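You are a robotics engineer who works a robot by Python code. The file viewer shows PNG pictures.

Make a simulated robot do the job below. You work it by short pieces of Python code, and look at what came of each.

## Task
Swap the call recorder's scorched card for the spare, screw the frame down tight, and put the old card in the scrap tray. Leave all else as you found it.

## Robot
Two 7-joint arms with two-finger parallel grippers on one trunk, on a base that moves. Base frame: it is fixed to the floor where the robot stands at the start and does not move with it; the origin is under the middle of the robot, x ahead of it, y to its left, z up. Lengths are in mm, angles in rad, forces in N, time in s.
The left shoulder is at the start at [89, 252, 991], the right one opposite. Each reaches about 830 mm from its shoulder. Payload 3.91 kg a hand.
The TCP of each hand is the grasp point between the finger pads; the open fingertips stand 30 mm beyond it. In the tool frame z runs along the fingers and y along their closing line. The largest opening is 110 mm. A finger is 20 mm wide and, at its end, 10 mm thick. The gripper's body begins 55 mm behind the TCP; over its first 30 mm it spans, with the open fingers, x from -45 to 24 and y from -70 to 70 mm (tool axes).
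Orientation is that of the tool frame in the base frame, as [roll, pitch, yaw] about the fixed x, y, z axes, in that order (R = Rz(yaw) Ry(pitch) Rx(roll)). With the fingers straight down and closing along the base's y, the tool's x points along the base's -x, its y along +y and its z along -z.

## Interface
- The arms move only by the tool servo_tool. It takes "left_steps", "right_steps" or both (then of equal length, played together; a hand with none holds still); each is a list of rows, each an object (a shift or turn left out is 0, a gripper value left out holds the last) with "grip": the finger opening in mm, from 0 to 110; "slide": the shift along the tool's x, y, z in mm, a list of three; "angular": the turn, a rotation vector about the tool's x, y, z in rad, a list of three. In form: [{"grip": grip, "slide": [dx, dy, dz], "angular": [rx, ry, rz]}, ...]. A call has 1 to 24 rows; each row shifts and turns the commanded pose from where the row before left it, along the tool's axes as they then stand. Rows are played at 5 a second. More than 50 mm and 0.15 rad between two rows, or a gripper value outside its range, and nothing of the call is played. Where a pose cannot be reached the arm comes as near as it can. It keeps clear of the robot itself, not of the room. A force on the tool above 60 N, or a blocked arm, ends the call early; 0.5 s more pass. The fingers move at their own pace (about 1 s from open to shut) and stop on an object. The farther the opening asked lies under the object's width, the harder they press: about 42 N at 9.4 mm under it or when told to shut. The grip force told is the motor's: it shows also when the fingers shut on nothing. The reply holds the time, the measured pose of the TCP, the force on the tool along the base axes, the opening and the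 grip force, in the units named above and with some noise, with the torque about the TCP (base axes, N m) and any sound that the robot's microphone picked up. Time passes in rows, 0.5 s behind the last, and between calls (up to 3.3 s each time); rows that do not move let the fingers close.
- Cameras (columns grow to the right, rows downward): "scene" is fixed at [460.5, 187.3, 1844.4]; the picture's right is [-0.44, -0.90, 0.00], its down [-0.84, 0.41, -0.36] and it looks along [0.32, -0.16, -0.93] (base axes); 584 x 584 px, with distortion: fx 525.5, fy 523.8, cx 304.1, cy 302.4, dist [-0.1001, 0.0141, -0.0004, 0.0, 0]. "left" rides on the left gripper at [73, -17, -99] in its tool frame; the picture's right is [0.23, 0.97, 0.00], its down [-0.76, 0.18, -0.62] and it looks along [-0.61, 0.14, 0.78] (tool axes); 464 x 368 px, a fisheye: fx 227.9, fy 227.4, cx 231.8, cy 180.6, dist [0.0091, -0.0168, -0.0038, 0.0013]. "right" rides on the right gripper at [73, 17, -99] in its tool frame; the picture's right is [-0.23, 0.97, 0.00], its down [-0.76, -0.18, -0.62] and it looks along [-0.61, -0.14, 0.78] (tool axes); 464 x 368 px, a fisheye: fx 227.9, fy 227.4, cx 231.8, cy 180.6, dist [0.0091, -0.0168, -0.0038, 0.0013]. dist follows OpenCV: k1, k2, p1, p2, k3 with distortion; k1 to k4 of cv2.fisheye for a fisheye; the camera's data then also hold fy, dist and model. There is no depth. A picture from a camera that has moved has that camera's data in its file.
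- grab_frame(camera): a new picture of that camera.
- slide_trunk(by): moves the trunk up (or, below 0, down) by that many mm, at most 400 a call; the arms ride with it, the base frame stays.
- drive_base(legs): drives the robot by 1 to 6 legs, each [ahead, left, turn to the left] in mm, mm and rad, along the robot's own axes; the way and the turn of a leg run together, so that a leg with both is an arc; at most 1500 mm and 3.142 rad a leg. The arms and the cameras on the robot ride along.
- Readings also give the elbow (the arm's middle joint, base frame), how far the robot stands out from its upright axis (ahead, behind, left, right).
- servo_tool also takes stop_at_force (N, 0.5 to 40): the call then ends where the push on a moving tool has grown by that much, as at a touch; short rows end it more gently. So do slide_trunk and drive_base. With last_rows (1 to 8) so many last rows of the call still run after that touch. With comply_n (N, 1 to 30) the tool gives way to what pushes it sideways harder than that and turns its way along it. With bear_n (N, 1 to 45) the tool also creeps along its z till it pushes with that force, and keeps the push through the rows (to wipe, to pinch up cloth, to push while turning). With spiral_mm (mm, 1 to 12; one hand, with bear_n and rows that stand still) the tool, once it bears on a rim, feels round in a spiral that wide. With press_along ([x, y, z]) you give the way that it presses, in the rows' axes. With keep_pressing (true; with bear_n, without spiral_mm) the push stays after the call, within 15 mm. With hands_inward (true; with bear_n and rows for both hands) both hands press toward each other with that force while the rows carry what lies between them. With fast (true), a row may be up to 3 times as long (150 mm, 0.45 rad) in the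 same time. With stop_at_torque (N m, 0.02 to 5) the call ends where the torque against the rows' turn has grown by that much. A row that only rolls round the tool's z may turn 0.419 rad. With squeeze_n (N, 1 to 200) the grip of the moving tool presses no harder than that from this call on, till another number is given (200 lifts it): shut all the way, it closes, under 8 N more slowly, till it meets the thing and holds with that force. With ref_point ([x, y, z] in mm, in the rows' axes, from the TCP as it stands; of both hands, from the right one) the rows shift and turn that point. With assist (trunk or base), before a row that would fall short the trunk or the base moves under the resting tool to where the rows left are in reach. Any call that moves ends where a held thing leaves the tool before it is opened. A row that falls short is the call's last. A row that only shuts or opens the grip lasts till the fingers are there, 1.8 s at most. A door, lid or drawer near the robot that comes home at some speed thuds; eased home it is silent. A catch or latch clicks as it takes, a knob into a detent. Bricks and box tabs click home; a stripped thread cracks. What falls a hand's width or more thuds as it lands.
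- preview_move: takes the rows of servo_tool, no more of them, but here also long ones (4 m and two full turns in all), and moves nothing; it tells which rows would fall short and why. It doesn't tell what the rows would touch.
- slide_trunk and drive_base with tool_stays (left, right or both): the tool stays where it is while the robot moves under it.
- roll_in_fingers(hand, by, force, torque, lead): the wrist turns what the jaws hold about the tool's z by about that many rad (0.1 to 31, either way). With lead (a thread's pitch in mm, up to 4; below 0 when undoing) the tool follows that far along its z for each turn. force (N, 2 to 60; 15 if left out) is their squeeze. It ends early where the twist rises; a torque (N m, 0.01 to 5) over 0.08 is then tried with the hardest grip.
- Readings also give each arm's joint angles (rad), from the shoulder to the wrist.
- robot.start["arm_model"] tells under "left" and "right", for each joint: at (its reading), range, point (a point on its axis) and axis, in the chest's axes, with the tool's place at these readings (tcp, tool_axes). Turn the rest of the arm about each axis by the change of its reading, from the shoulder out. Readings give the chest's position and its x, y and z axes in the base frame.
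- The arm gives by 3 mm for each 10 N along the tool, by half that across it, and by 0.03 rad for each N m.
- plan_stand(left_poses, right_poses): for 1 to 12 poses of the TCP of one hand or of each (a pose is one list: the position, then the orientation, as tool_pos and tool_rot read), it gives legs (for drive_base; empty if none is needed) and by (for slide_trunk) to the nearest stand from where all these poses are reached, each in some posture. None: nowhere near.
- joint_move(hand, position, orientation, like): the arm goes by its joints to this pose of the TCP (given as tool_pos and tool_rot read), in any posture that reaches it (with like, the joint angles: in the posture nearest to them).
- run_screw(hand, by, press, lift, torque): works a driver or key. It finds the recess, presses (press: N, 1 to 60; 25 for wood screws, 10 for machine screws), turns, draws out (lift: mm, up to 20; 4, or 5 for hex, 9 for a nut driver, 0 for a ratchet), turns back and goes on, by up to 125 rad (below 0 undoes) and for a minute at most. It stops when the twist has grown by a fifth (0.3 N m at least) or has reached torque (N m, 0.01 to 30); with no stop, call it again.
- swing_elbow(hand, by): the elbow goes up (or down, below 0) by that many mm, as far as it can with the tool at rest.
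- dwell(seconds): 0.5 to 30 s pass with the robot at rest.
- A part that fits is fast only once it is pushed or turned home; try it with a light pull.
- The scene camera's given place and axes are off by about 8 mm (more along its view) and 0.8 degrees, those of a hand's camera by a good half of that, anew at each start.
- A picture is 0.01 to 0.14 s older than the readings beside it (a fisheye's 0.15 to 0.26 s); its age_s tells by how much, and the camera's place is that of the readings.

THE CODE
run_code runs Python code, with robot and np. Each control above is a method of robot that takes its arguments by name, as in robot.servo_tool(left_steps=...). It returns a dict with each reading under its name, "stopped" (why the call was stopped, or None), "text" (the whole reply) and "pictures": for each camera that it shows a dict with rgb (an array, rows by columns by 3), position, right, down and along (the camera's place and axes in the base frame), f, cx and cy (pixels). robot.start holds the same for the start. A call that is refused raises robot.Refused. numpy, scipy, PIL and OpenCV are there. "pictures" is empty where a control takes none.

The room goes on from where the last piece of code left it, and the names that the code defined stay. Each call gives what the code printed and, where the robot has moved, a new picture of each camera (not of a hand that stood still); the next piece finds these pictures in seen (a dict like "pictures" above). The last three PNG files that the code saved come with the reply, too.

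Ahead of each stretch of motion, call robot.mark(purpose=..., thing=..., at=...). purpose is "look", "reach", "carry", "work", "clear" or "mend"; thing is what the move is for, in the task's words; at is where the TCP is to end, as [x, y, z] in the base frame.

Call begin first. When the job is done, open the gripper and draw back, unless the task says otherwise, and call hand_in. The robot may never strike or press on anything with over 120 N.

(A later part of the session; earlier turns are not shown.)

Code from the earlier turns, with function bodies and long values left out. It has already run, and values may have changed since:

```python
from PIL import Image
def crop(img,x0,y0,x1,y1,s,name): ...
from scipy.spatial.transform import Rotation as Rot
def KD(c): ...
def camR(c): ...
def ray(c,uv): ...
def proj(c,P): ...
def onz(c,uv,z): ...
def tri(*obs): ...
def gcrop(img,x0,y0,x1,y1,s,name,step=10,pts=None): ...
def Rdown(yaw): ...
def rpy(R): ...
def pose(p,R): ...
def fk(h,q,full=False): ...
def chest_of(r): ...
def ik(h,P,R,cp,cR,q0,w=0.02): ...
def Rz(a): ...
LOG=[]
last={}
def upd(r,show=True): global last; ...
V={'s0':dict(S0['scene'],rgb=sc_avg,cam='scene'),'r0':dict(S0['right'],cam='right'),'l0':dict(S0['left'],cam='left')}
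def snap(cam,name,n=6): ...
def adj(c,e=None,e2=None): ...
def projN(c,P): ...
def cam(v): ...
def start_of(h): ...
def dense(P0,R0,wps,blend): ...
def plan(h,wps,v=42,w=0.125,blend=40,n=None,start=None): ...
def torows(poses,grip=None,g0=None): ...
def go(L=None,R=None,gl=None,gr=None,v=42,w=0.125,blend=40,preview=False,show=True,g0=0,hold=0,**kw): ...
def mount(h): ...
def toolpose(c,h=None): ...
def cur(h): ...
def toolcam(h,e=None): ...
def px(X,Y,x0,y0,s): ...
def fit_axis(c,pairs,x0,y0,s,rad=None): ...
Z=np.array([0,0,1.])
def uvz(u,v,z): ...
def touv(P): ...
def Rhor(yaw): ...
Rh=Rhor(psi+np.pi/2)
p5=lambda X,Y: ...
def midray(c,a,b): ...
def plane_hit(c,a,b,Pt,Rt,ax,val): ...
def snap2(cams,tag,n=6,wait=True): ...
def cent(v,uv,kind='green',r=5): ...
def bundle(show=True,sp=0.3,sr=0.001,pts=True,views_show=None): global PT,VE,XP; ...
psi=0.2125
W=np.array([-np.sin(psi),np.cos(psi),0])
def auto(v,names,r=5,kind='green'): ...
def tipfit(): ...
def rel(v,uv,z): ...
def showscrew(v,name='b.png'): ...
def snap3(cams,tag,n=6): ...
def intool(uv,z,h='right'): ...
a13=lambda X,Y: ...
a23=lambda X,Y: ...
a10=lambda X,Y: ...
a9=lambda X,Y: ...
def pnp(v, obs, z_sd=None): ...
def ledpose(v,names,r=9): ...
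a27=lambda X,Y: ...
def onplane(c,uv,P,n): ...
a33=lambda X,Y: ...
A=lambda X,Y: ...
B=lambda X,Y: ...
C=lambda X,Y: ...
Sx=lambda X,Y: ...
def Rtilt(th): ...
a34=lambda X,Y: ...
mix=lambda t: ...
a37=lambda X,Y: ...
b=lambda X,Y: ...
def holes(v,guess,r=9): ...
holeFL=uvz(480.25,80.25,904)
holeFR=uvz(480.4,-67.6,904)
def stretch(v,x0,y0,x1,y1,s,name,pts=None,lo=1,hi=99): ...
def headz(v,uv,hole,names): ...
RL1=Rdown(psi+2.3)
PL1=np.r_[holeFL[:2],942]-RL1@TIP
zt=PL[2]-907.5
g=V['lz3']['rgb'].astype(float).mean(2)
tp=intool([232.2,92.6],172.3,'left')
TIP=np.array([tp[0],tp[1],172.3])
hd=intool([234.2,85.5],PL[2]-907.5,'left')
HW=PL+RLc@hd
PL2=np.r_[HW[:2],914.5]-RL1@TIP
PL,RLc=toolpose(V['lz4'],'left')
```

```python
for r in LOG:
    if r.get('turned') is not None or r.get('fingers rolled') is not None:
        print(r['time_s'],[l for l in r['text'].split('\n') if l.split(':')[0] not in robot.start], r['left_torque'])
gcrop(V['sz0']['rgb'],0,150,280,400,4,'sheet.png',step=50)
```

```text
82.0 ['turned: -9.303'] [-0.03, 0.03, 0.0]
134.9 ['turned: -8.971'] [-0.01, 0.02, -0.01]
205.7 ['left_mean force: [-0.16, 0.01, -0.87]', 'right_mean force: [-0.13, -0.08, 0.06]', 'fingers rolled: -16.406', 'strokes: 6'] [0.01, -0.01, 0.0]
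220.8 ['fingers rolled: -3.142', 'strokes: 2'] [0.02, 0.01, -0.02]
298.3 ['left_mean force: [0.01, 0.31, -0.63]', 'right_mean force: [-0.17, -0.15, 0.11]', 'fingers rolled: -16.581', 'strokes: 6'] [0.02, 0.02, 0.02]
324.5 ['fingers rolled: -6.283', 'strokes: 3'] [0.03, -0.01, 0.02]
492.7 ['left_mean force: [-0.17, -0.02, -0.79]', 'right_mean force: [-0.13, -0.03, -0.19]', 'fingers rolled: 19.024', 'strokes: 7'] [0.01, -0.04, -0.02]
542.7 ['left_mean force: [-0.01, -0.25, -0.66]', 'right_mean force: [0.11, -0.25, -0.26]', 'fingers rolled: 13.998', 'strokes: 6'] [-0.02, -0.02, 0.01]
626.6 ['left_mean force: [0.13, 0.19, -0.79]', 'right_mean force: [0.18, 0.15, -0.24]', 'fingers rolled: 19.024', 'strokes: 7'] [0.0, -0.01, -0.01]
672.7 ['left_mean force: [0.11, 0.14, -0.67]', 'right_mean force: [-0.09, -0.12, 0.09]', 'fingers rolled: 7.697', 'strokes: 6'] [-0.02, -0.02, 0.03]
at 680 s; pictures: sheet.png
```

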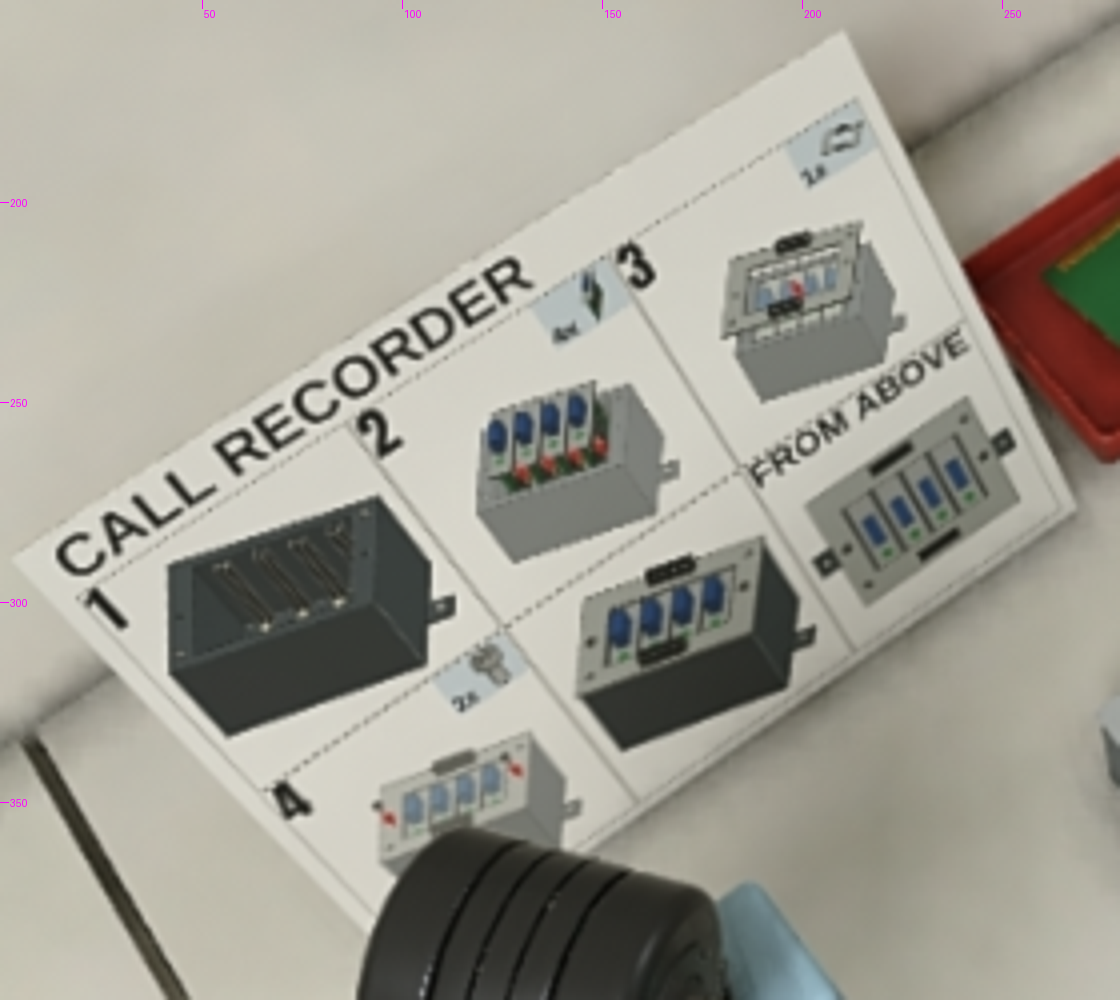

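```python
robot.mark(purpose='work',thing='left frame screw',at=[float(x) for x in PL2-Z*9])
r=upd(robot.run_screw(hand='left',by=12,press=14,lift=4,torque=0.8))
snap2(['left','right'],'z5')
gcrop(V['lz5']['rgb'],212,70,256,120,18,'lc.png',step=5,pts=projN(toolcam('left'),[TIP,TIP+[0,0,7]]))
print(last['text'])
```

```text
time_s: 694.5
left_tool_pos: [715.5, 73.2, 1076.8]
left_tool_rot: [-3.139, 0.004, -2.182]
left_wrist_force: [0.1, -0.7, -1.2]
left_torque: [-0.04, 0.0, 0.02]
left_grip_width: 28.7
left_finger_force: 42.0
left_joint angles: [2.251, 0.44, -1.571, 1.723, -1.333, 1.642, -1.098]
left_elbow: [546.3, 329.9, 1237.9]
right_tool_pos: [789.1, -261.2, 1075.3]
right_tool_rot: [0.131, -1.566, -1.491]
right_wrist_force: [0.0, 0.1, -0.5]
right_torque: [0.03, 0.01, 0.01]
right_grip_width: 44.2
right_finger_force: 0.0
right_joint angles: [1.07, 1.051, -0.559, 1.67, -0.461, 1.223, -1.381]
right_elbow: [556.2, -587.9, 1032.5]
trunk travel left (down, up): [-422.0, 93.0]
robot x, y, heading: [263.8, -105.2, 0.206]
stands out: [536.0, 282.0, 427.0, 609.0]
chest position: [305.0, -95.5, 1168.8]
chest axes: [[0.8907, 0.1855, -0.4151], [-0.2039, 0.979, 0.0], [0.4063, 0.0847, 0.9098]]
turned: 1.204
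stopped: the twist has grown
time_s: 695.0
left_tool_pos: [715.4, 73.1, 1076.8]
left_tool_rot: [-3.139, 0.005, -2.182]
left_wrist_force: [-0.5, 0.4, -1.4]
left_mean force: [0.09, -0.11, -0.46]
left_torque: [-0.02, -0.02, -0.03]
left_grip_width: 28.7
left_finger_force: 41.6
left_joint angles: [2.251, 0.44, -1.571, 1.723, -1.333, 1.642, -1.098]
left_elbow: [546.3, 329.9, 1237.9]
right_tool_pos: [789.0, -261.3, 1075.4]
right_tool_rot: [0.291, -1.568, -1.647]
right_wrist_force: [0.1, -0.5, 1.0]
right_mean force: [-0.04, 0.01, -0.13]
right_torque: [-0.01, 0.01, -0.01]
right_grip_width: 44.2
right_finger_force: 0.0
right_joint angles: [1.07, 1.051, -0.559, 1.67, -0.461, 1.223, -1.381]
right_elbow: [556.2, -587.9, 1032.5]
trunk travel left (down, up): [-422.0, 93.0]
robot x, y, heading: [263.8, -105.2, 0.206]
stands out: [535.0, 282.0, 426.0, 609.0]
chest position: [304.8, -95.6, 1169.0]
chest axes: [[0.8908, 0.1856, -0.4147], [-0.204, 0.979, 0.0], [0.406, 0.0846, 0.9099]]
at 695 s; pictures: scene, right, left, lc.png
```

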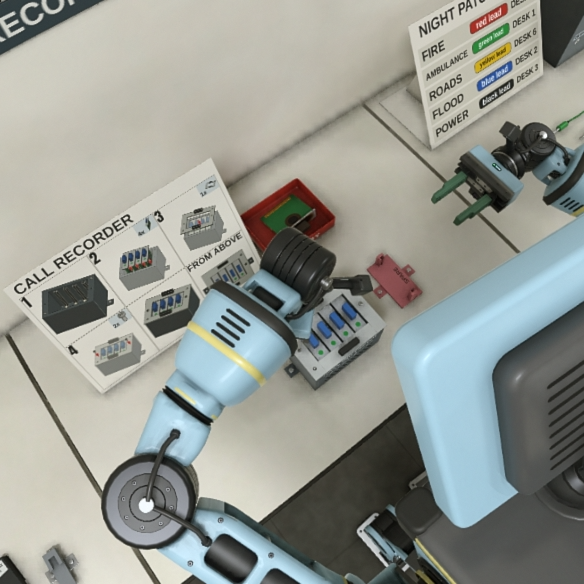

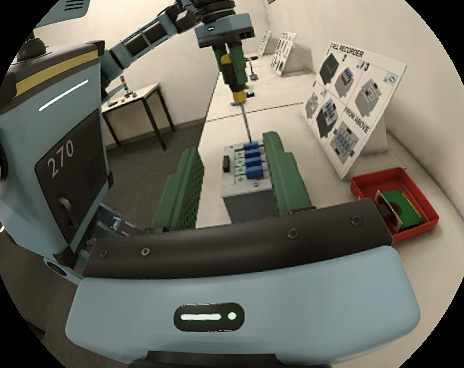

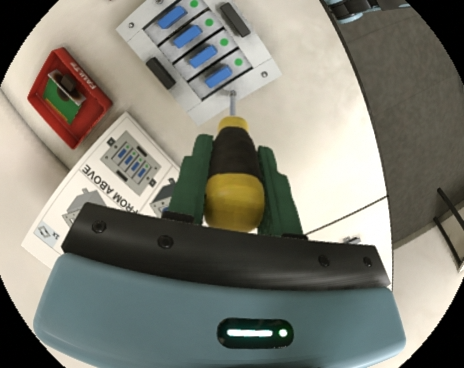

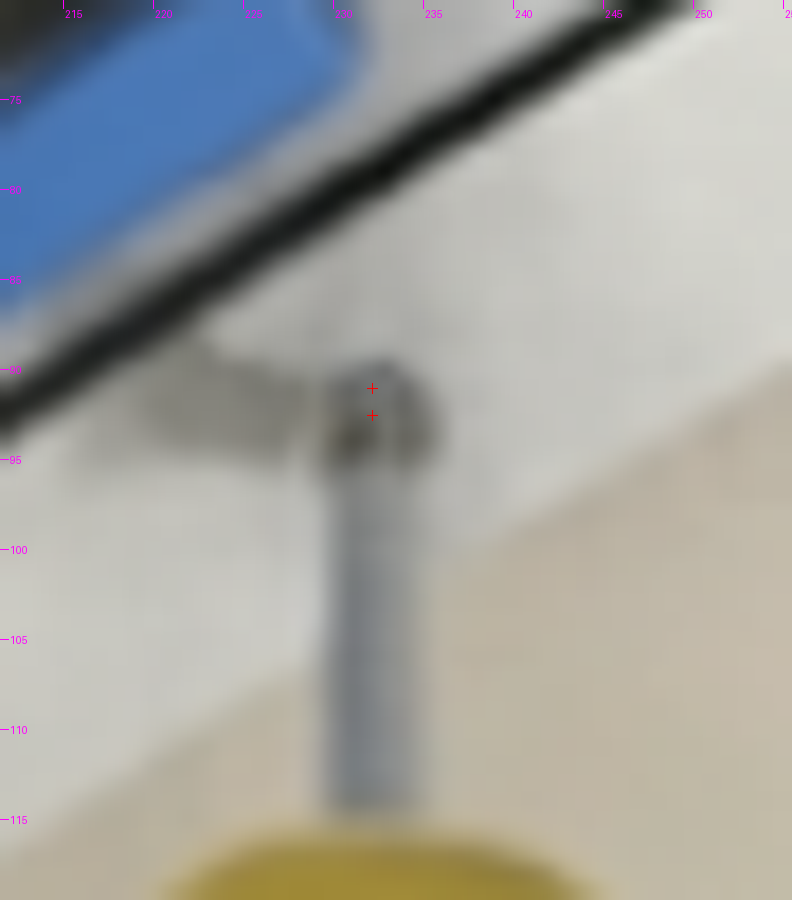

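```python
y0=last['left_tool_rot'][2]
rows=[{'slide':[0,0,0]}]*4+[{'angular':[0,0,0.022]}]*20
r=upd(robot.servo_tool(left_steps=rows,bear_n=14,stop_at_torque=0.5))
print('turned by',y0-last['left_tool_rot'][2])
```

```text
time_s: 697.2
left_tool_pos: [715.1, 74.5, 1077.1]
left_tool_rot: [-3.136, 0.003, -2.224]
left_wrist_force: [-1.2, 0.3, -0.8]
left_torque: [-0.01, 0.04, 0.05]
left_grip_width: 28.7
left_finger_force: 41.4
left_joint angles: [2.244, 0.445, -1.562, 1.724, -1.337, 1.646, -1.14]
left_elbow: [546.8, 329.5, 1236.1]
right_tool_pos: [788.9, -261.3, 1075.4]
right_tool_rot: [0.212, -1.567, -1.572]
right_wrist_force: [-0.1, -0.8, 0.0]
right_torque: [0.01, 0.0, -0.01]
right_grip_width: 44.2
right_finger_force: 0.0
right_joint angles: [1.07, 1.051, -0.559, 1.67, -0.461, 1.223, -1.381]
right_elbow: [556.2, -587.9, 1032.5]
left joints allow a turn about the tool's z of: [1.745, -4.712]
trunk travel left (down, up): [-421.0, 93.0]
robot x, y, heading: [263.8, -105.2, 0.206]
stands out: [535.0, 282.0, 428.0, 609.0]
chest position: [304.8, -95.6, 1168.9]
chest axes: [[0.8908, 0.1856, -0.4149], [-0.204, 0.979, 0.0], [0.4061, 0.0846, 0.9099]]
stopped in row 9 (left hand): the torque grew by the amount asked; the commanded pose is now the measured one
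turned by 0.04200000000000026
at 697 s; pictures: scene, right
```

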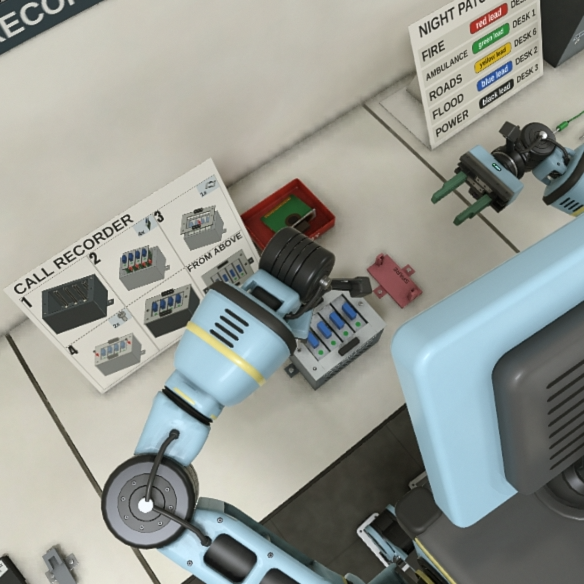

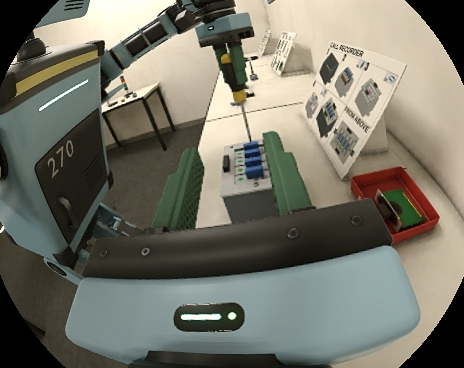

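```python
Pl,Rl=cur('left')
RL2=Rdown(psi+1.5)
PL3=np.r_[holeFR[:2],936]-RL2@TIP
robot.mark(purpose='carry',thing='screwdriver to the right frame screw',at=[float(x) for x in PL3])
r=go(L=[(Pl+Z*42,Rl),(PL3+Z*12,RL2),(PL3,RL2)],v=24,blend=18,hold=3)
snap3(['left','right'],'z6')
PL,RLc=toolpose(V['lz6'],'left')
gcrop(V['lz6']['rgb'],212,70,256,120,18,'lc.png',step=5,pts=projN(toolcam('left'),[TIP,TIP+[0,0,PL[2]-907-172.3]]))
gcrop(V['rz6']['rgb'],215,110,295,210,9,'rc.png')
```

```text
left n 13 pos [ 747.53  -67.91 1106.99] err [ 0.02  2.48 -1.31] rot err mrad [-0.61 -2.46  1.52] F [0.4, 0.5, -0.3] T [0.03, 0.01, -0.03] grip 28.7 42.2 q [2.33, 0.012, -1.595, 1.321, -1.243, 1.63, -0.318]
stopped: None | t 699.8 | extra: ['left_mean force: [-0.12, -0.01, -1.02]', 'right_mean force: [0.07, 0.37, 0.42]', "left joints allow a turn about the tool's z of: [2.618, -3.665]"]
at 700 s; pictures: scene, right, left, lc.png, rc.png
```

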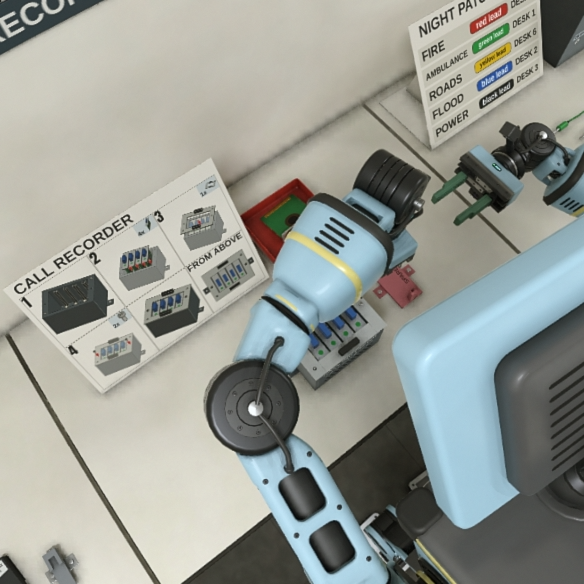

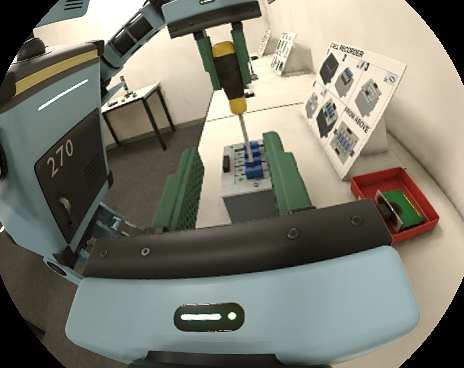

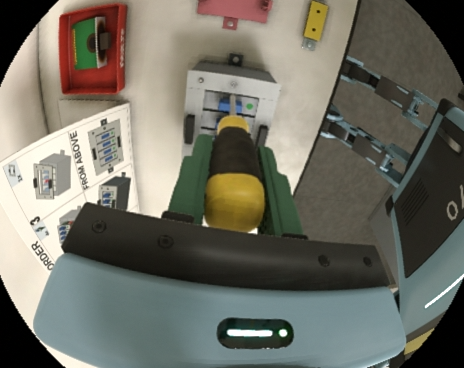

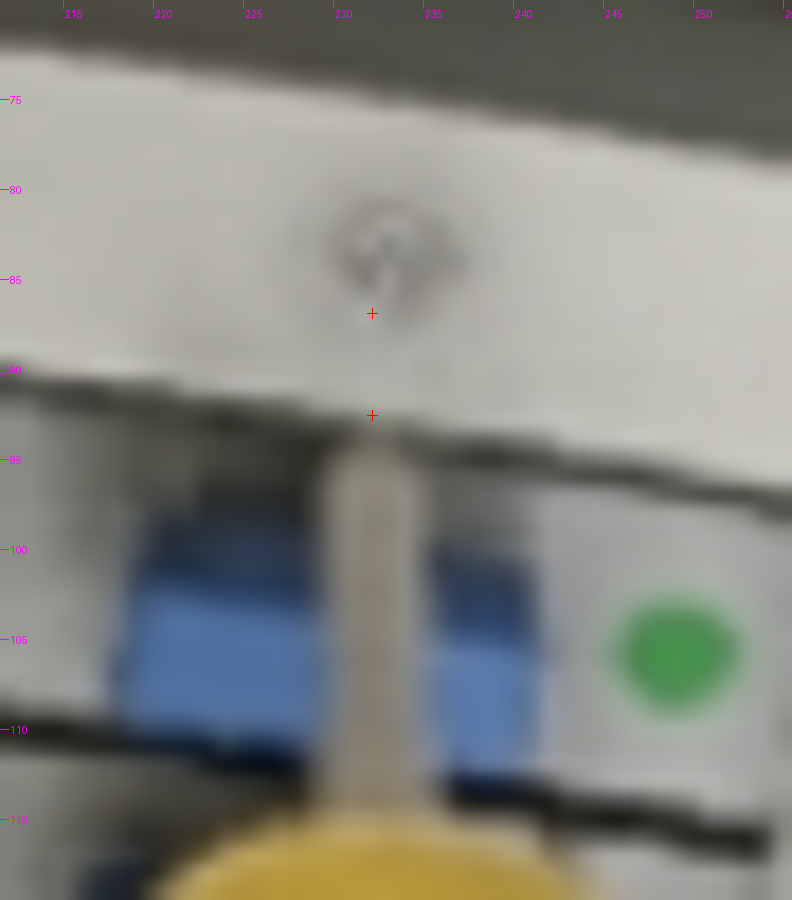

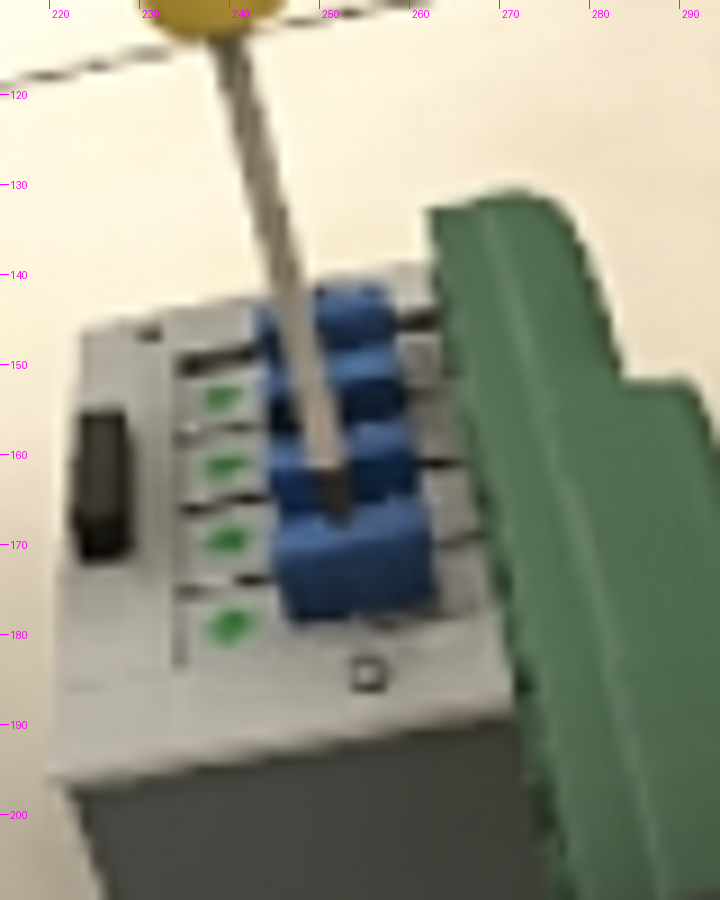

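```python
hd=intool([233.3,84.0],PL[2]-907,'left'); HW=PL+RLc@hd; print(hd,HW,holeFR)
off=RLc@(hd-TIP); off[2]=0
tipnow=PL+RLc@TIP
PL4=np.r_[(tipnow+0.85*off)[:2],914.0]-RL2@TIP
robot.mark(purpose='reach',thing='right frame screw with the screwdriver',at=[float(x) for x in PL4])
r=go(L=[(PL4,RL2)],v=7,hold=3)
snap3(['left','right'],'z7')
PL,RLc=toolpose(V['lz7'],'left')
gcrop(V['lz7']['rgb'],212,70,256,120,18,'lc.png',step=5,pts=projN(toolcam('left'),[TIP,TIP+[0,0,PL[2]-907-172.3]]))
gcrop(V['rz7']['rgb'],235,155,275,200,18,'rc.png',step=5)
```

```text
[  3.97   0.26 199.99] [748.33 -72.   907.  ] [747.65 -69.96 904.  ]
left n 8 pos [ 747.71  -71.56 1088.19] err [-0.45  0.21  1.89] rot err mrad [-2.96 -3.64  2.12] F [-0.8, -0.2, -0.5] T [-0.03, 0.0, 0.03] grip 28.7 41.4 q [2.3, 0.007, -1.614, 1.333, -1.267, 1.6, -0.307]
stopped: None | t 701.5 | extra: ['left_mean force: [0.07, 0.21, -1.02]', 'right_mean force: [0.09, 0.23, -0.1]', "left joints allow a turn about the tool's z of: [2.618, -3.665]"]
at 702 s; pictures: scene, left, lc.png, rc.png
```

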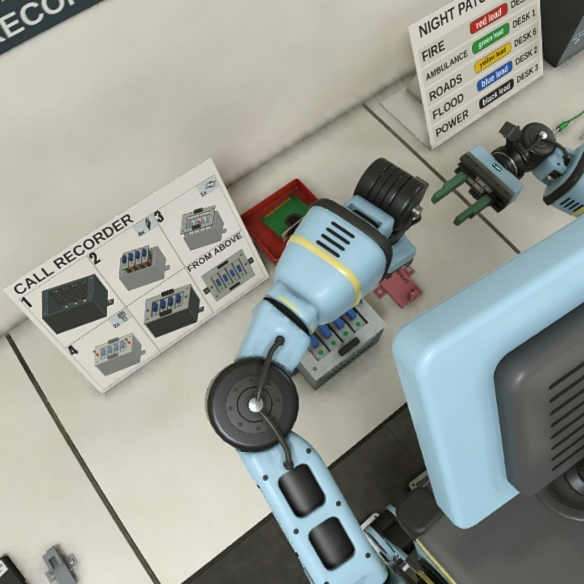

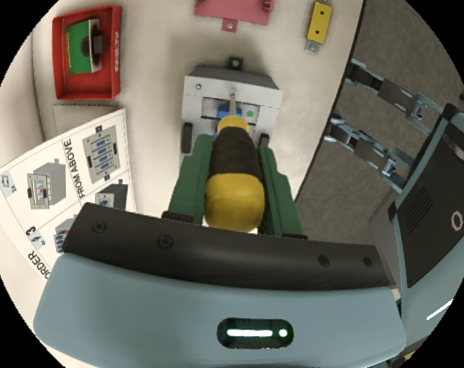

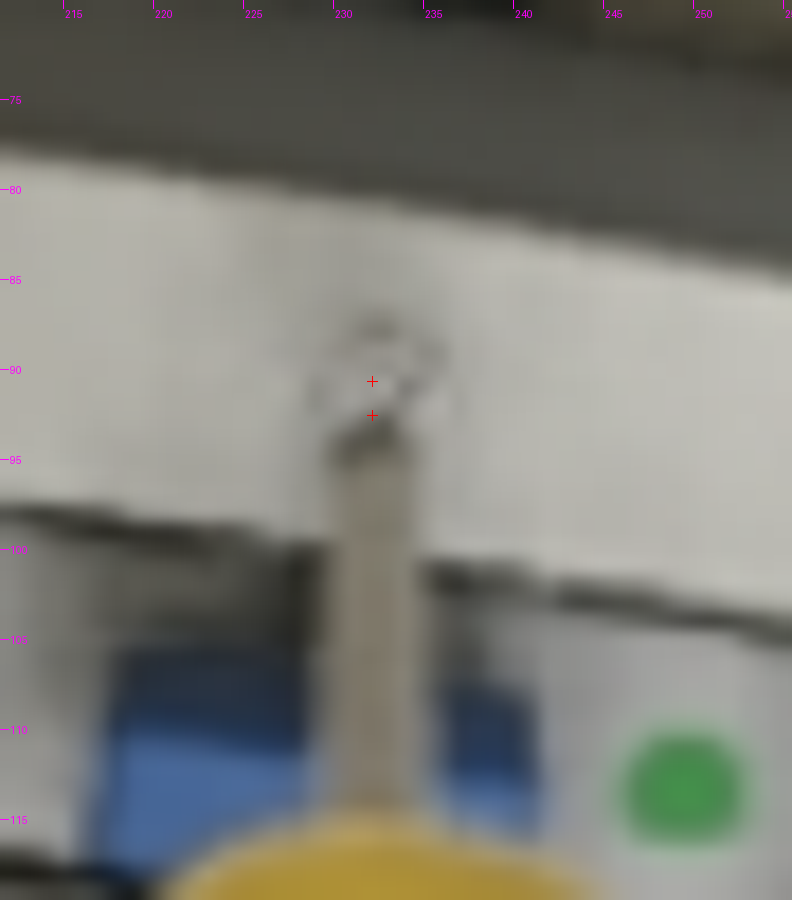

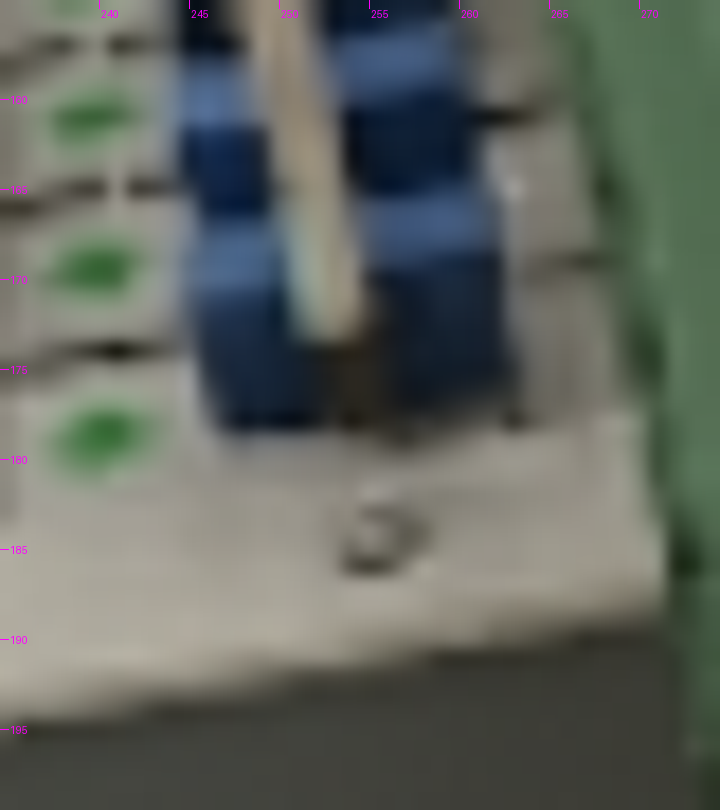

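```python
robot.mark(purpose='work',thing='right frame screw',at=[float(x) for x in PL4-Z*9])
r=upd(robot.run_screw(hand='left',by=12,press=14,lift=4,torque=0.8))
snap3(['left','right'],'z8')
gcrop(V['lz8']['rgb'],212,70,256,120,18,'lc.png',step=5)
gcrop(V['rz8']['rgb'],235,155,275,200,18,'rc.png',step=5)
```

```text
time_s: 726.7
left_tool_pos: [748.4, -67.6, 1076.5]
left_tool_rot: [3.137, -0.017, -1.585]
left_wrist_force: [-0.6, -0.2, -0.7]
left_torque: [0.06, 0.06, 0.01]
left_grip_width: 28.7
left_finger_force: 42.0
left_joint angles: [2.243, 0.024, -1.581, 1.353, -1.314, 1.604, -0.457]
left_elbow: [593.0, 197.9, 1245.8]
right_tool_pos: [788.9, -261.3, 1075.5]
right_tool_rot: [0.24, -1.567, -1.599]
right_wrist_force: [-0.4, -0.1, -0.2]
right_torque: [-0.04, 0.01, -0.01]
right_grip_width: 44.2
right_finger_force: 0.1
right_joint angles: [1.063, 1.047, -0.562, 1.663, -0.463, 1.225, -1.388]
right_elbow: [556.1, -588.5, 1034.3]
trunk travel left (down, up): [-424.0, 90.0]
robot x, y, heading: [263.8, -105.2, 0.206]
stands out: [540.0, 280.0, 310.0, 608.0]
chest position: [303.5, -94.8, 1171.1]
chest axes: [[0.8932, 0.1861, -0.4094], [-0.204, 0.979, 0.0], [0.4007, 0.0835, 0.9124]]
turned: 0.977
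stopped: the twist has grown
at 727 s; pictures: scene, right, left, lc.png, rc.png
```

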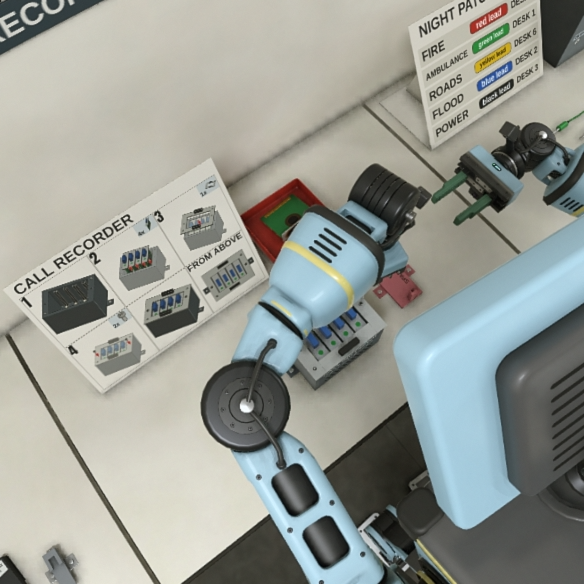

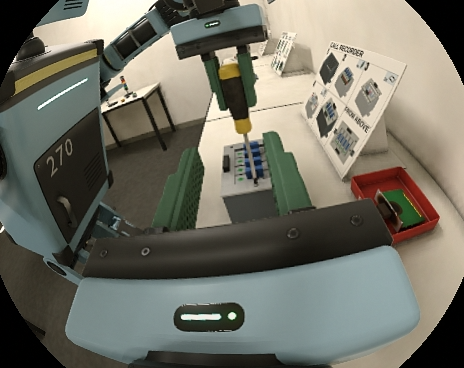

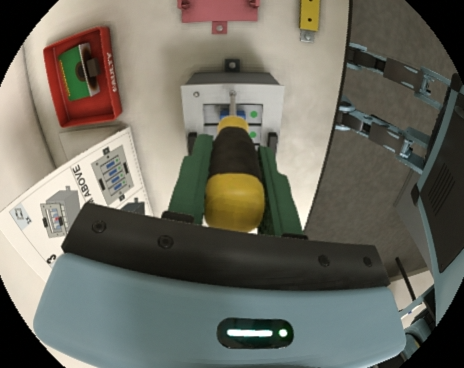

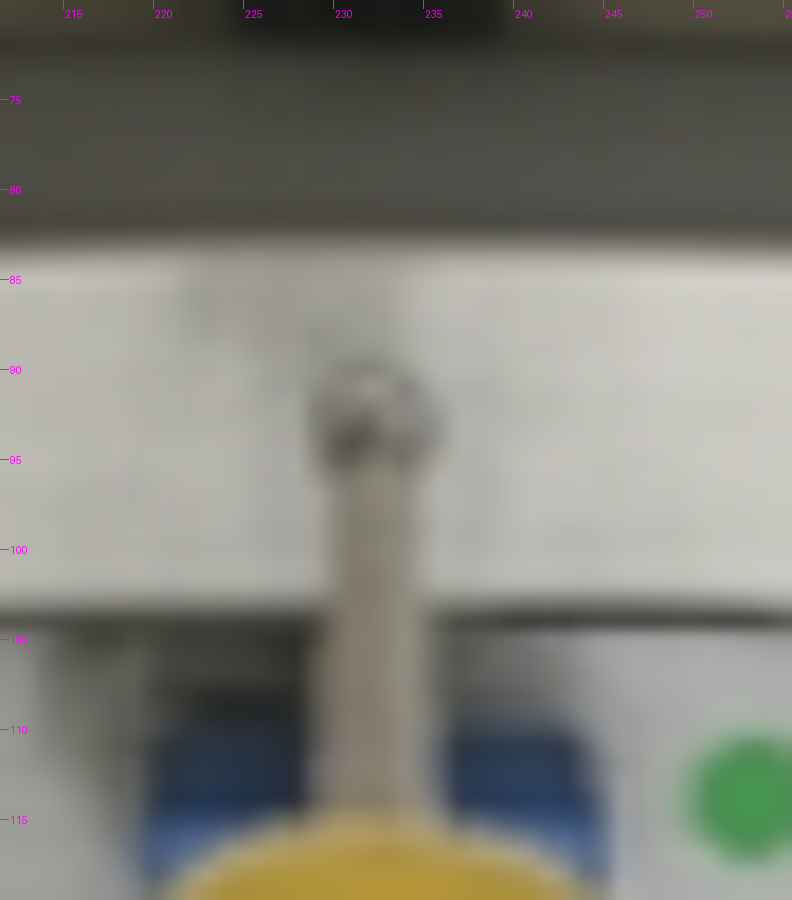

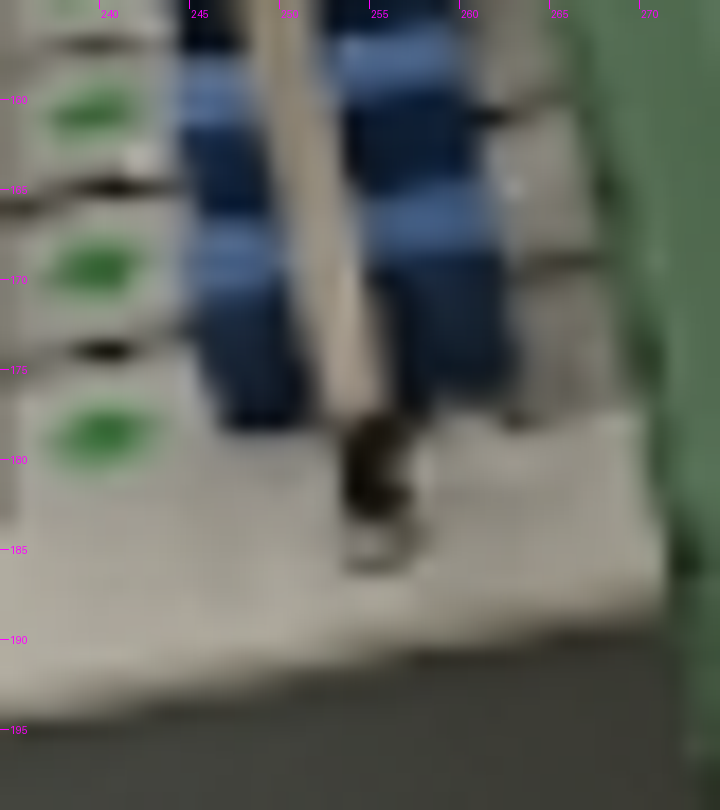

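```python
y0=last['left_tool_rot'][2]
rows=[{'slide':[0,0,0]}]*4+[{'angular':[0,0,0.022]}]*20
r=upd(robot.servo_tool(left_steps=rows,bear_n=14,stop_at_torque=0.5))
print('turned by',y0-last['left_tool_rot'][2])
for r in LOG[:16]:
    print(r['time_s'], 'R',r['right_tool_pos'], r['right_tool_rot'], r['right_joint angles'], r['right_grip_width'], r['right_finger_force'], r['right_wrist_force'],r.get('stopped'))
```

```text
time_s: 728.7
left_tool_pos: [748.9, -67.0, 1077.7]
left_tool_rot: [3.129, -0.015, -1.621]
left_wrist_force: [-0.5, 0.5, -0.7]
left_torque: [0.07, 0.12, 0.05]
left_grip_width: 28.7
left_finger_force: 42.0
left_joint angles: [2.239, 0.017, -1.578, 1.339, -1.314, 1.616, -0.497]
left_elbow: [591.3, 197.0, 1245.0]
right_tool_pos: [789.2, -261.4, 1075.2]
right_tool_rot: [0.109, -1.568, -1.466]
right_wrist_force: [0.2, 0.8, 0.8]
right_torque: [-0.01, -0.02, -0.01]
right_grip_width: 44.2
right_finger_force: 0.1
right_joint angles: [1.063, 1.047, -0.562, 1.663, -0.463, 1.225, -1.388]
right_elbow: [556.1, -588.5, 1034.3]
left joints allow a turn about the tool's z of: [2.443, -3.84]
trunk travel left (down, up): [-424.0, 90.0]
robot x, y, heading: [263.8, -105.2, 0.206]
stands out: [541.0, 280.0, 309.0, 608.0]
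chest position: [303.8, -94.9, 1171.0]
chest axes: [[0.8931, 0.1861, -0.4096], [-0.204, 0.979, 0.0001], [0.4011, 0.0834, 0.9122]]
stopped in row 8 (left hand): the torque grew by the amount asked; the commanded pose is now the measured one
turned by 0.03600000000000003
0.0 R [403.8, -153.5, 1143.9] [3.14, 0.0, -3.141] [2.904, 0.574, -1.395, 1.665, -0.869, 2.011, -1.833] 109.9 0.1 [-0.6, -1.0, -0.1] None
2.6 R [403.9, -153.6, 1313.7] [3.139, -0.002, -3.141] [2.712, 0.539, -1.456, 1.553, -0.915, 2.012, -1.936] 109.9 0.0 [0.0, -0.4, 0.3] None
5.0 R [693.4, -170.8, 1312.8] [3.139, -0.001, -2.936] [2.714, 0.536, -1.454, 1.55, -0.915, 2.014, -1.937] 109.9 0.1 [0.4, 0.9, -0.1] None
8.5 R [969.7, -341.0, 901.9] [-3.141, -0.002, -2.926] [1.963, 0.654, -1.712, 0.937, -1.499, 1.415, -2.873] 56.0 0.1 [-0.5, -0.9, 1.0] None
9.8 R [964.6, -338.8, 837.4] [-3.139, 0.0, -2.926] [1.866, 0.628, -1.749, 0.895, -1.496, 1.297, -2.885] 56.0 0.0 [0.3, -0.6, 0.1] None
11.2 R [963.3, -341.9, 830.9] [-3.141, 0.0, -2.926] [1.852, 0.627, -1.749, 0.887, -1.499, 1.283, -2.89] 56.0 0.0 [0.1, 0.0, 0.4] stopped in row 3 (right hand): the force on the tool changed by as much as was asked; the commanded pose now lies on the row's line, as far along as the tool got
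11.9 R [963.4, -341.7, 831.0] [3.141, 0.0, -2.933] [1.852, 0.627, -1.749, 0.888, -1.499, 1.283, -2.88] 26.4 42.1 [0.0, 0.0, 0.8] None
16.8 R [741.0, -51.8, 1074.2] [1.827, -1.564, 3.096] [1.648, 0.845, -1.351, 1.881, -0.278, 0.569, -1.534] 26.4 42.2 [-0.5, 0.6, -0.9] None
18.3 R [741.0, -51.6, 1073.8] [1.923, -1.563, 3.001] [1.644, 0.843, -1.351, 1.878, -0.279, 0.571, -1.538] 26.4 42.3 [0.7, 0.1, -0.8] None
19.4 R [741.0, -51.7, 1073.8] [1.923, -1.563, 3.001] [1.642, 0.843, -1.351, 1.878, -0.278, 0.571, -1.538] 26.4 41.9 [0.3, -1.5, -1.2] None
20.0 R [741.0, -51.7, 1073.9] [1.908, -1.563, 3.015] [1.642, 0.843, -1.351, 1.878, -0.278, 0.571, -1.538] 44.5 0.2 [0.4, -0.5, -0.8] None
21.5 R [759.5, -133.5, 1076.2] [1.916, -1.564, 3.007] [1.618, 1.028, -1.302, 1.861, -0.202, 0.771, -1.59] 44.5 0.0 [-0.1, 0.4, -0.8] None
22.0 R [759.4, -133.2, 1076.1] [1.933, -1.563, 2.995] [1.618, 1.026, -1.304, 1.861, -0.202, 0.77, -1.59] 44.5 0.1 [-0.4, 0.2, -0.5] None
26.2 R [778.4, -292.4, 1017.7] [3.139, -0.005, -2.93] [2.112, 1.014, -1.531, 1.946, -1.468, 1.669, -2.21] 24.3 0.0 [0.4, 0.9, -0.3] None
26.7 R [778.3, -292.0, 1017.9] [3.139, -0.005, -2.928] [2.112, 1.014, -1.531, 1.946, -1.47, 1.669, -2.208] 24.3 0.1 [0.3, 0.8, -0.7] None
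82.0 R [779.2, -292.3, 1018.2] [3.139, -0.003, -2.93] [2.108, 1.014, -1.531, 1.946, -1.47, 1.667, -2.21] 24.3 0.2 [-0.3, 1.1, 0.0] None
at 729 s; pictures: scene, right
```

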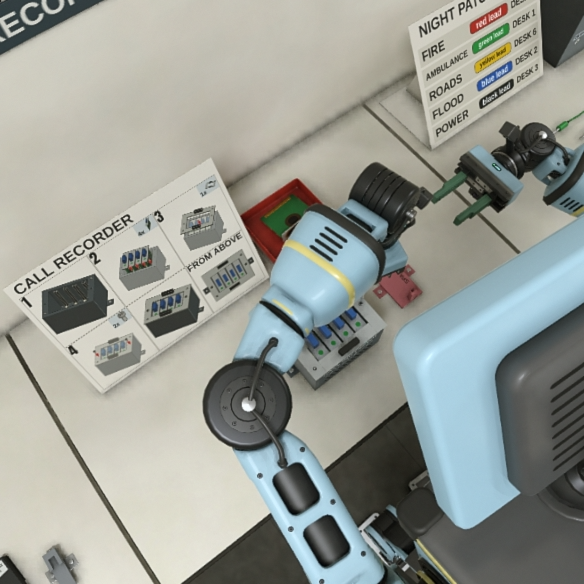

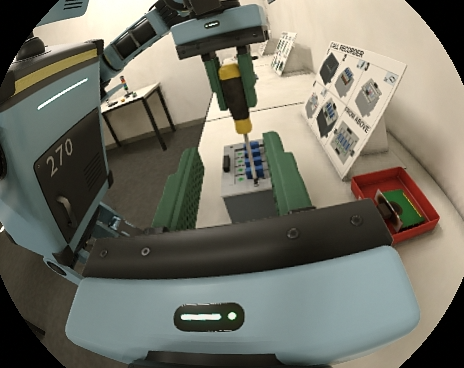

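```python
sh=-W*32
HL2=(np.array([738.7,-37.5,1134.5])+sh, Rot.from_euler('xyz',[3.085,0.008,-2.926]).as_matrix())
HR2=(np.array([741.4,-51.7,1074.0])+sh, Rh)
Pl,Rl=cur('left')
robot.mark(purpose='carry',thing='screwdriver back to the right hand',at=[float(x) for x in HL2[0]])
pl=plan('left',[(Pl+Z*22,Rl),HL2],v=14,w=0.135,blend=10)
nl=len(pl)-1
pr=plan('right',[HR2],n=nl+4)
print(nl,[ (np.round(a[0][2]),np.round(touv(b[0])[1]-touv(HL2[0])[1])) for a,b in zip(pl+[pl[-1]]*4,pr)])
Lr=torows(pl)+[{'slide':[0,0,0]}]*7
Rr_=torows(pr,46)+[{'slide':[0,0,0]}]*3
print(len(Lr),len(Rr_))
r=upd(robot.servo_tool(left_steps=Lr,right_steps=Rr_))
snap3(['left','right'],'z9')
Image.fromarray(V['rz9']['rgb']).resize((928,736),Image.BICUBIC).save('r.png')
gcrop(V['lz9']['rgb'],170,60,300,190,7,'lc.png')
print(cur('left')[0]-HL2[0],cur('right')[0]-HR2[0])
```

```text
13 [(np.float64(1076.0), np.float64(-198.0)), (np.float64(1081.0), np.float64(-193.0)), (np.float64(1092.0), np.float64(-184.0)), (np.float64(1100.0), np.float64(-172.0)), (np.float64(1105.0), np.float64(-160.0)), (np.float64(1109.0), np.float64(-148.0)), (np.float64(1112.0), np.float64(-136.0)), (np.float64(1116.0), np.float64(-124.0)), (np.float64(1120.0), np.float64(-112.0)), (np.float64(1123.0), np.float64(-100.0)), (np.float64(1127.0), np.float64(-88.0)), (np.float64(1130.0), np.float64(-76.0)), (np.float64(1133.0), np.float64(-65.0)), (np.float64(1134.0), np.float64(-53.0)), (np.float64(1134.0), np.float64(-41.0)), (np.float64(1134.0), np.float64(-29.0)), (np.float64(1134.0), np.float64(-19.0)), (np.float64(1134.0), np.float64(-14.0))]
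20 20
time_s: 732.8
left_tool_pos: [744.5, -67.0, 1135.6]
left_tool_rot: [3.084, 0.016, -2.923]
left_wrist_force: [-0.7, -0.6, -1.0]
left_mean force: [-0.12, 0.11, -1.12]
left_torque: [0.01, 0.01, 0.0]
left_grip_width: 28.7
left_finger_force: 41.8
left_joint angles: [2.321, -0.026, -1.513, 1.264, -1.299, 1.763, -1.812]
left_elbow: [585.0, 179.2, 1274.2]
right_tool_pos: [748.1, -83.6, 1074.3]
right_tool_rot: [0.211, -1.568, -1.571]
right_wrist_force: [-0.5, -0.7, -0.4]
right_mean force: [0.1, -0.41, 0.03]
right_torque: [0.01, -0.01, 0.02]
right_grip_width: 46.2
right_finger_force: 0.0
right_joint angles: [1.222, 0.773, -0.813, 1.868, -0.752, 0.799, -1.176]
right_elbow: [609.9, -510.1, 1002.9]
left joints allow a turn about the tool's z of: [1.222, -5.061]
right joints allow a turn about the tool's z of: [5.411, -2.094]
trunk travel left (down, up): [-424.0, 90.0]
robot x, y, heading: [263.8, -105.2, 0.206]
stands out: [532.0, 280.0, 308.0, 550.0]
chest position: [303.5, -94.8, 1171.4]
chest axes: [[0.8934, 0.1862, -0.4089], [-0.204, 0.979, 0.0], [0.4003, 0.0834, 0.9126]]
[-0.35  0.87 -0.44] [ 0.04 -1.39 -0.07]
at 733 s; pictures: scene, right, left, r.png, lc.png
```

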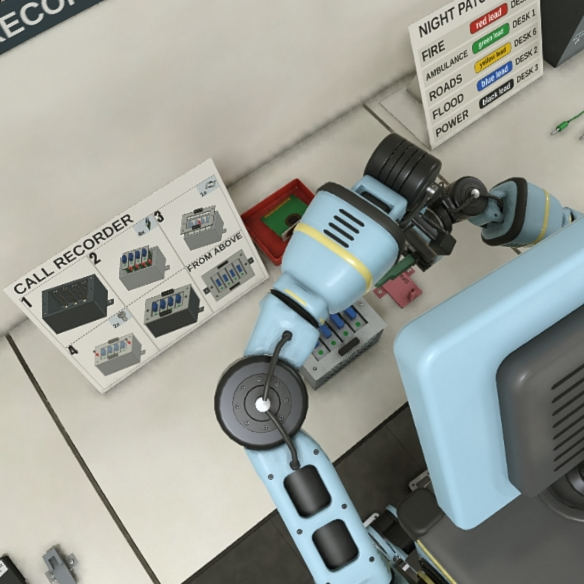

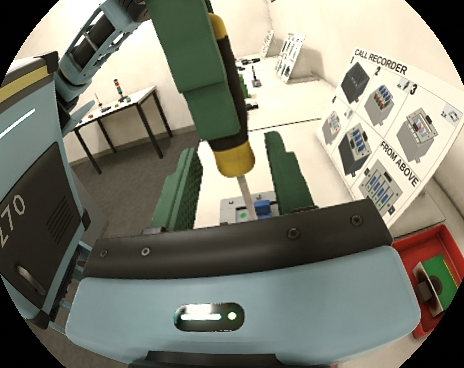

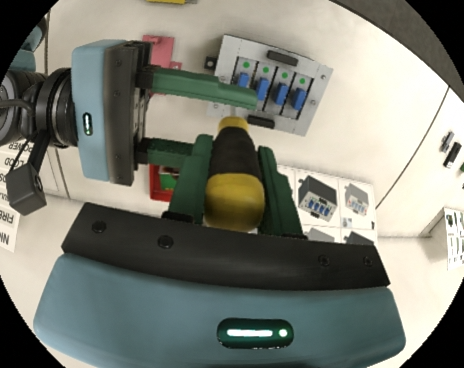

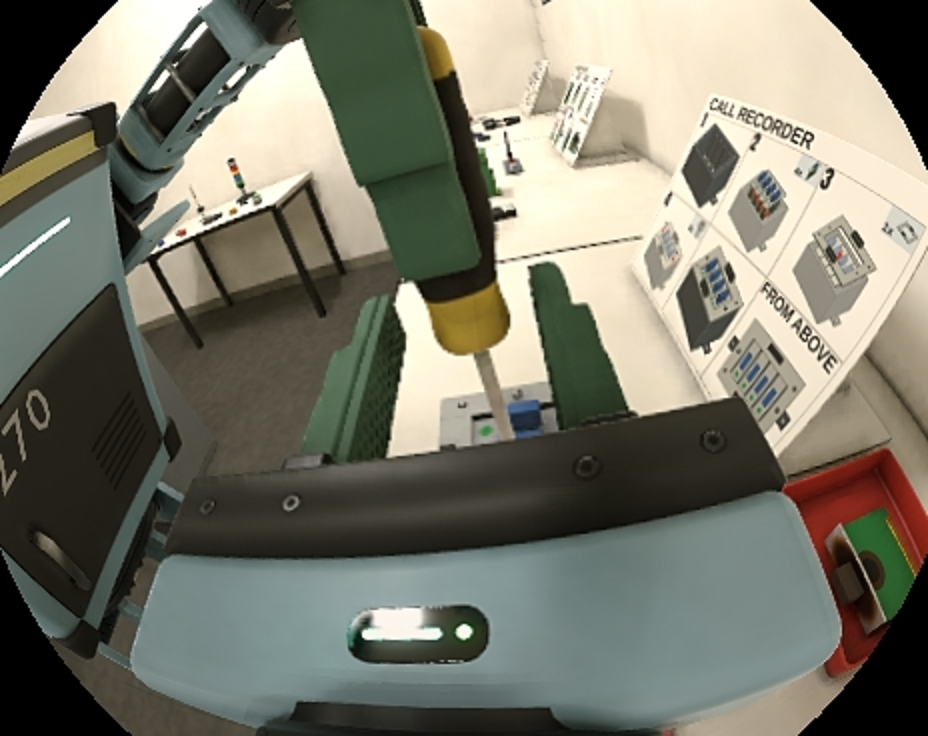

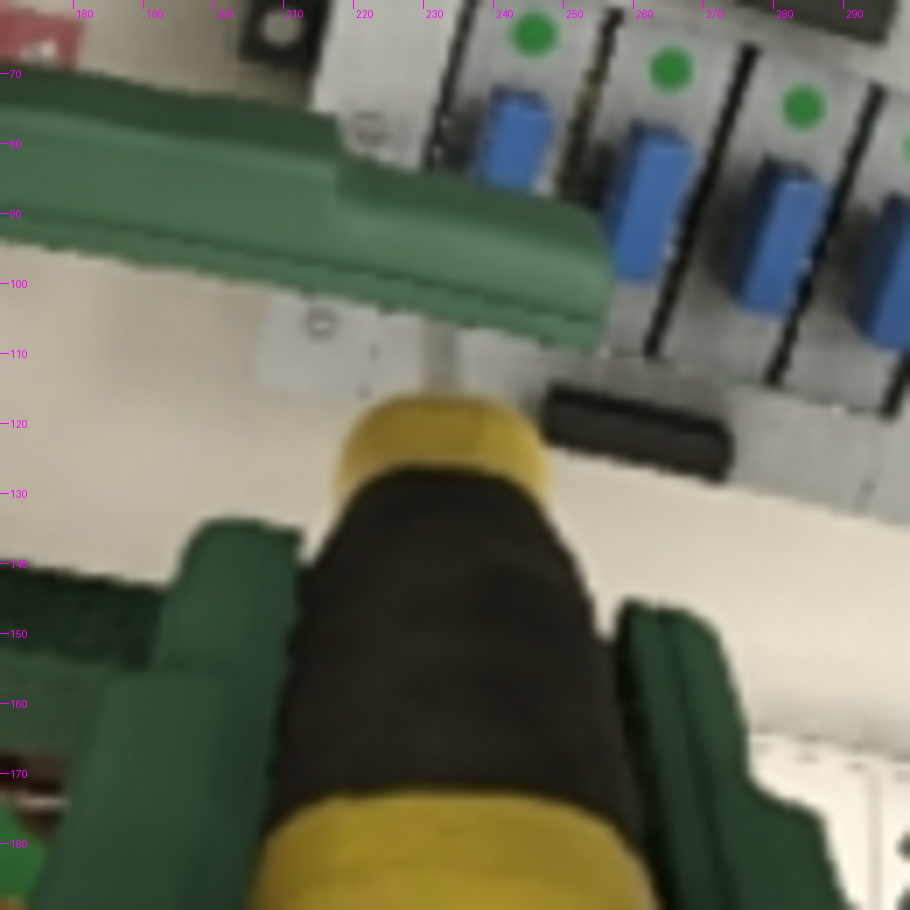

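```python
robot.mark(purpose='reach',thing='screwdriver collar with the right hand',at=[float(x) for x in HR2[0]])
r=upd(robot.servo_tool(right_steps=[{'grip':0}],squeeze_n=200),False)
print(last['right_grip_width'],last['right_finger_force'],last['right_wrist_force'],last['left_wrist_force'],r['stopped'])
if 24<last['right_grip_width']<29 and last['right_finger_force']>35:
    robot.mark(purpose='clear',thing='screwdriver (left hand lets go)',at=[float(x) for x in HL2[0]])
    r=upd(robot.servo_tool(left_steps=[{'grip':60}]),False)
    print(last['left_grip_width'],last['right_grip_width'],last['right_finger_force'],last['right_wrist_force'],last['right_torque'],last['left_wrist_force'],r['stopped'])
snap3(['left','right'],'y0')
Image.fromarray(V['ry0']['rgb']).resize((928,736),Image.BICUBIC).save('r.png')
for rr in LOG[:10]:
    print(rr['time_s'], list(rr.get('pictures',{}).keys()))
```

```text
26.2 42.4 [3.0, 0.9, -0.3] [-2.4, -0.8, -0.1] None
59.8 26.2 41.9 [-0.1, -0.6, 0.5] [-0.02, -0.01, 0.02] [1.1, -0.2, 0.0] None
0.0 ['scene', 'right', 'left']
2.6 []
5.0 []
8.5 []
9.8 []
11.2 []
11.9 []
16.8 []
18.3 []
19.4 []
at 734 s; pictures: scene, right, left, r.png
```

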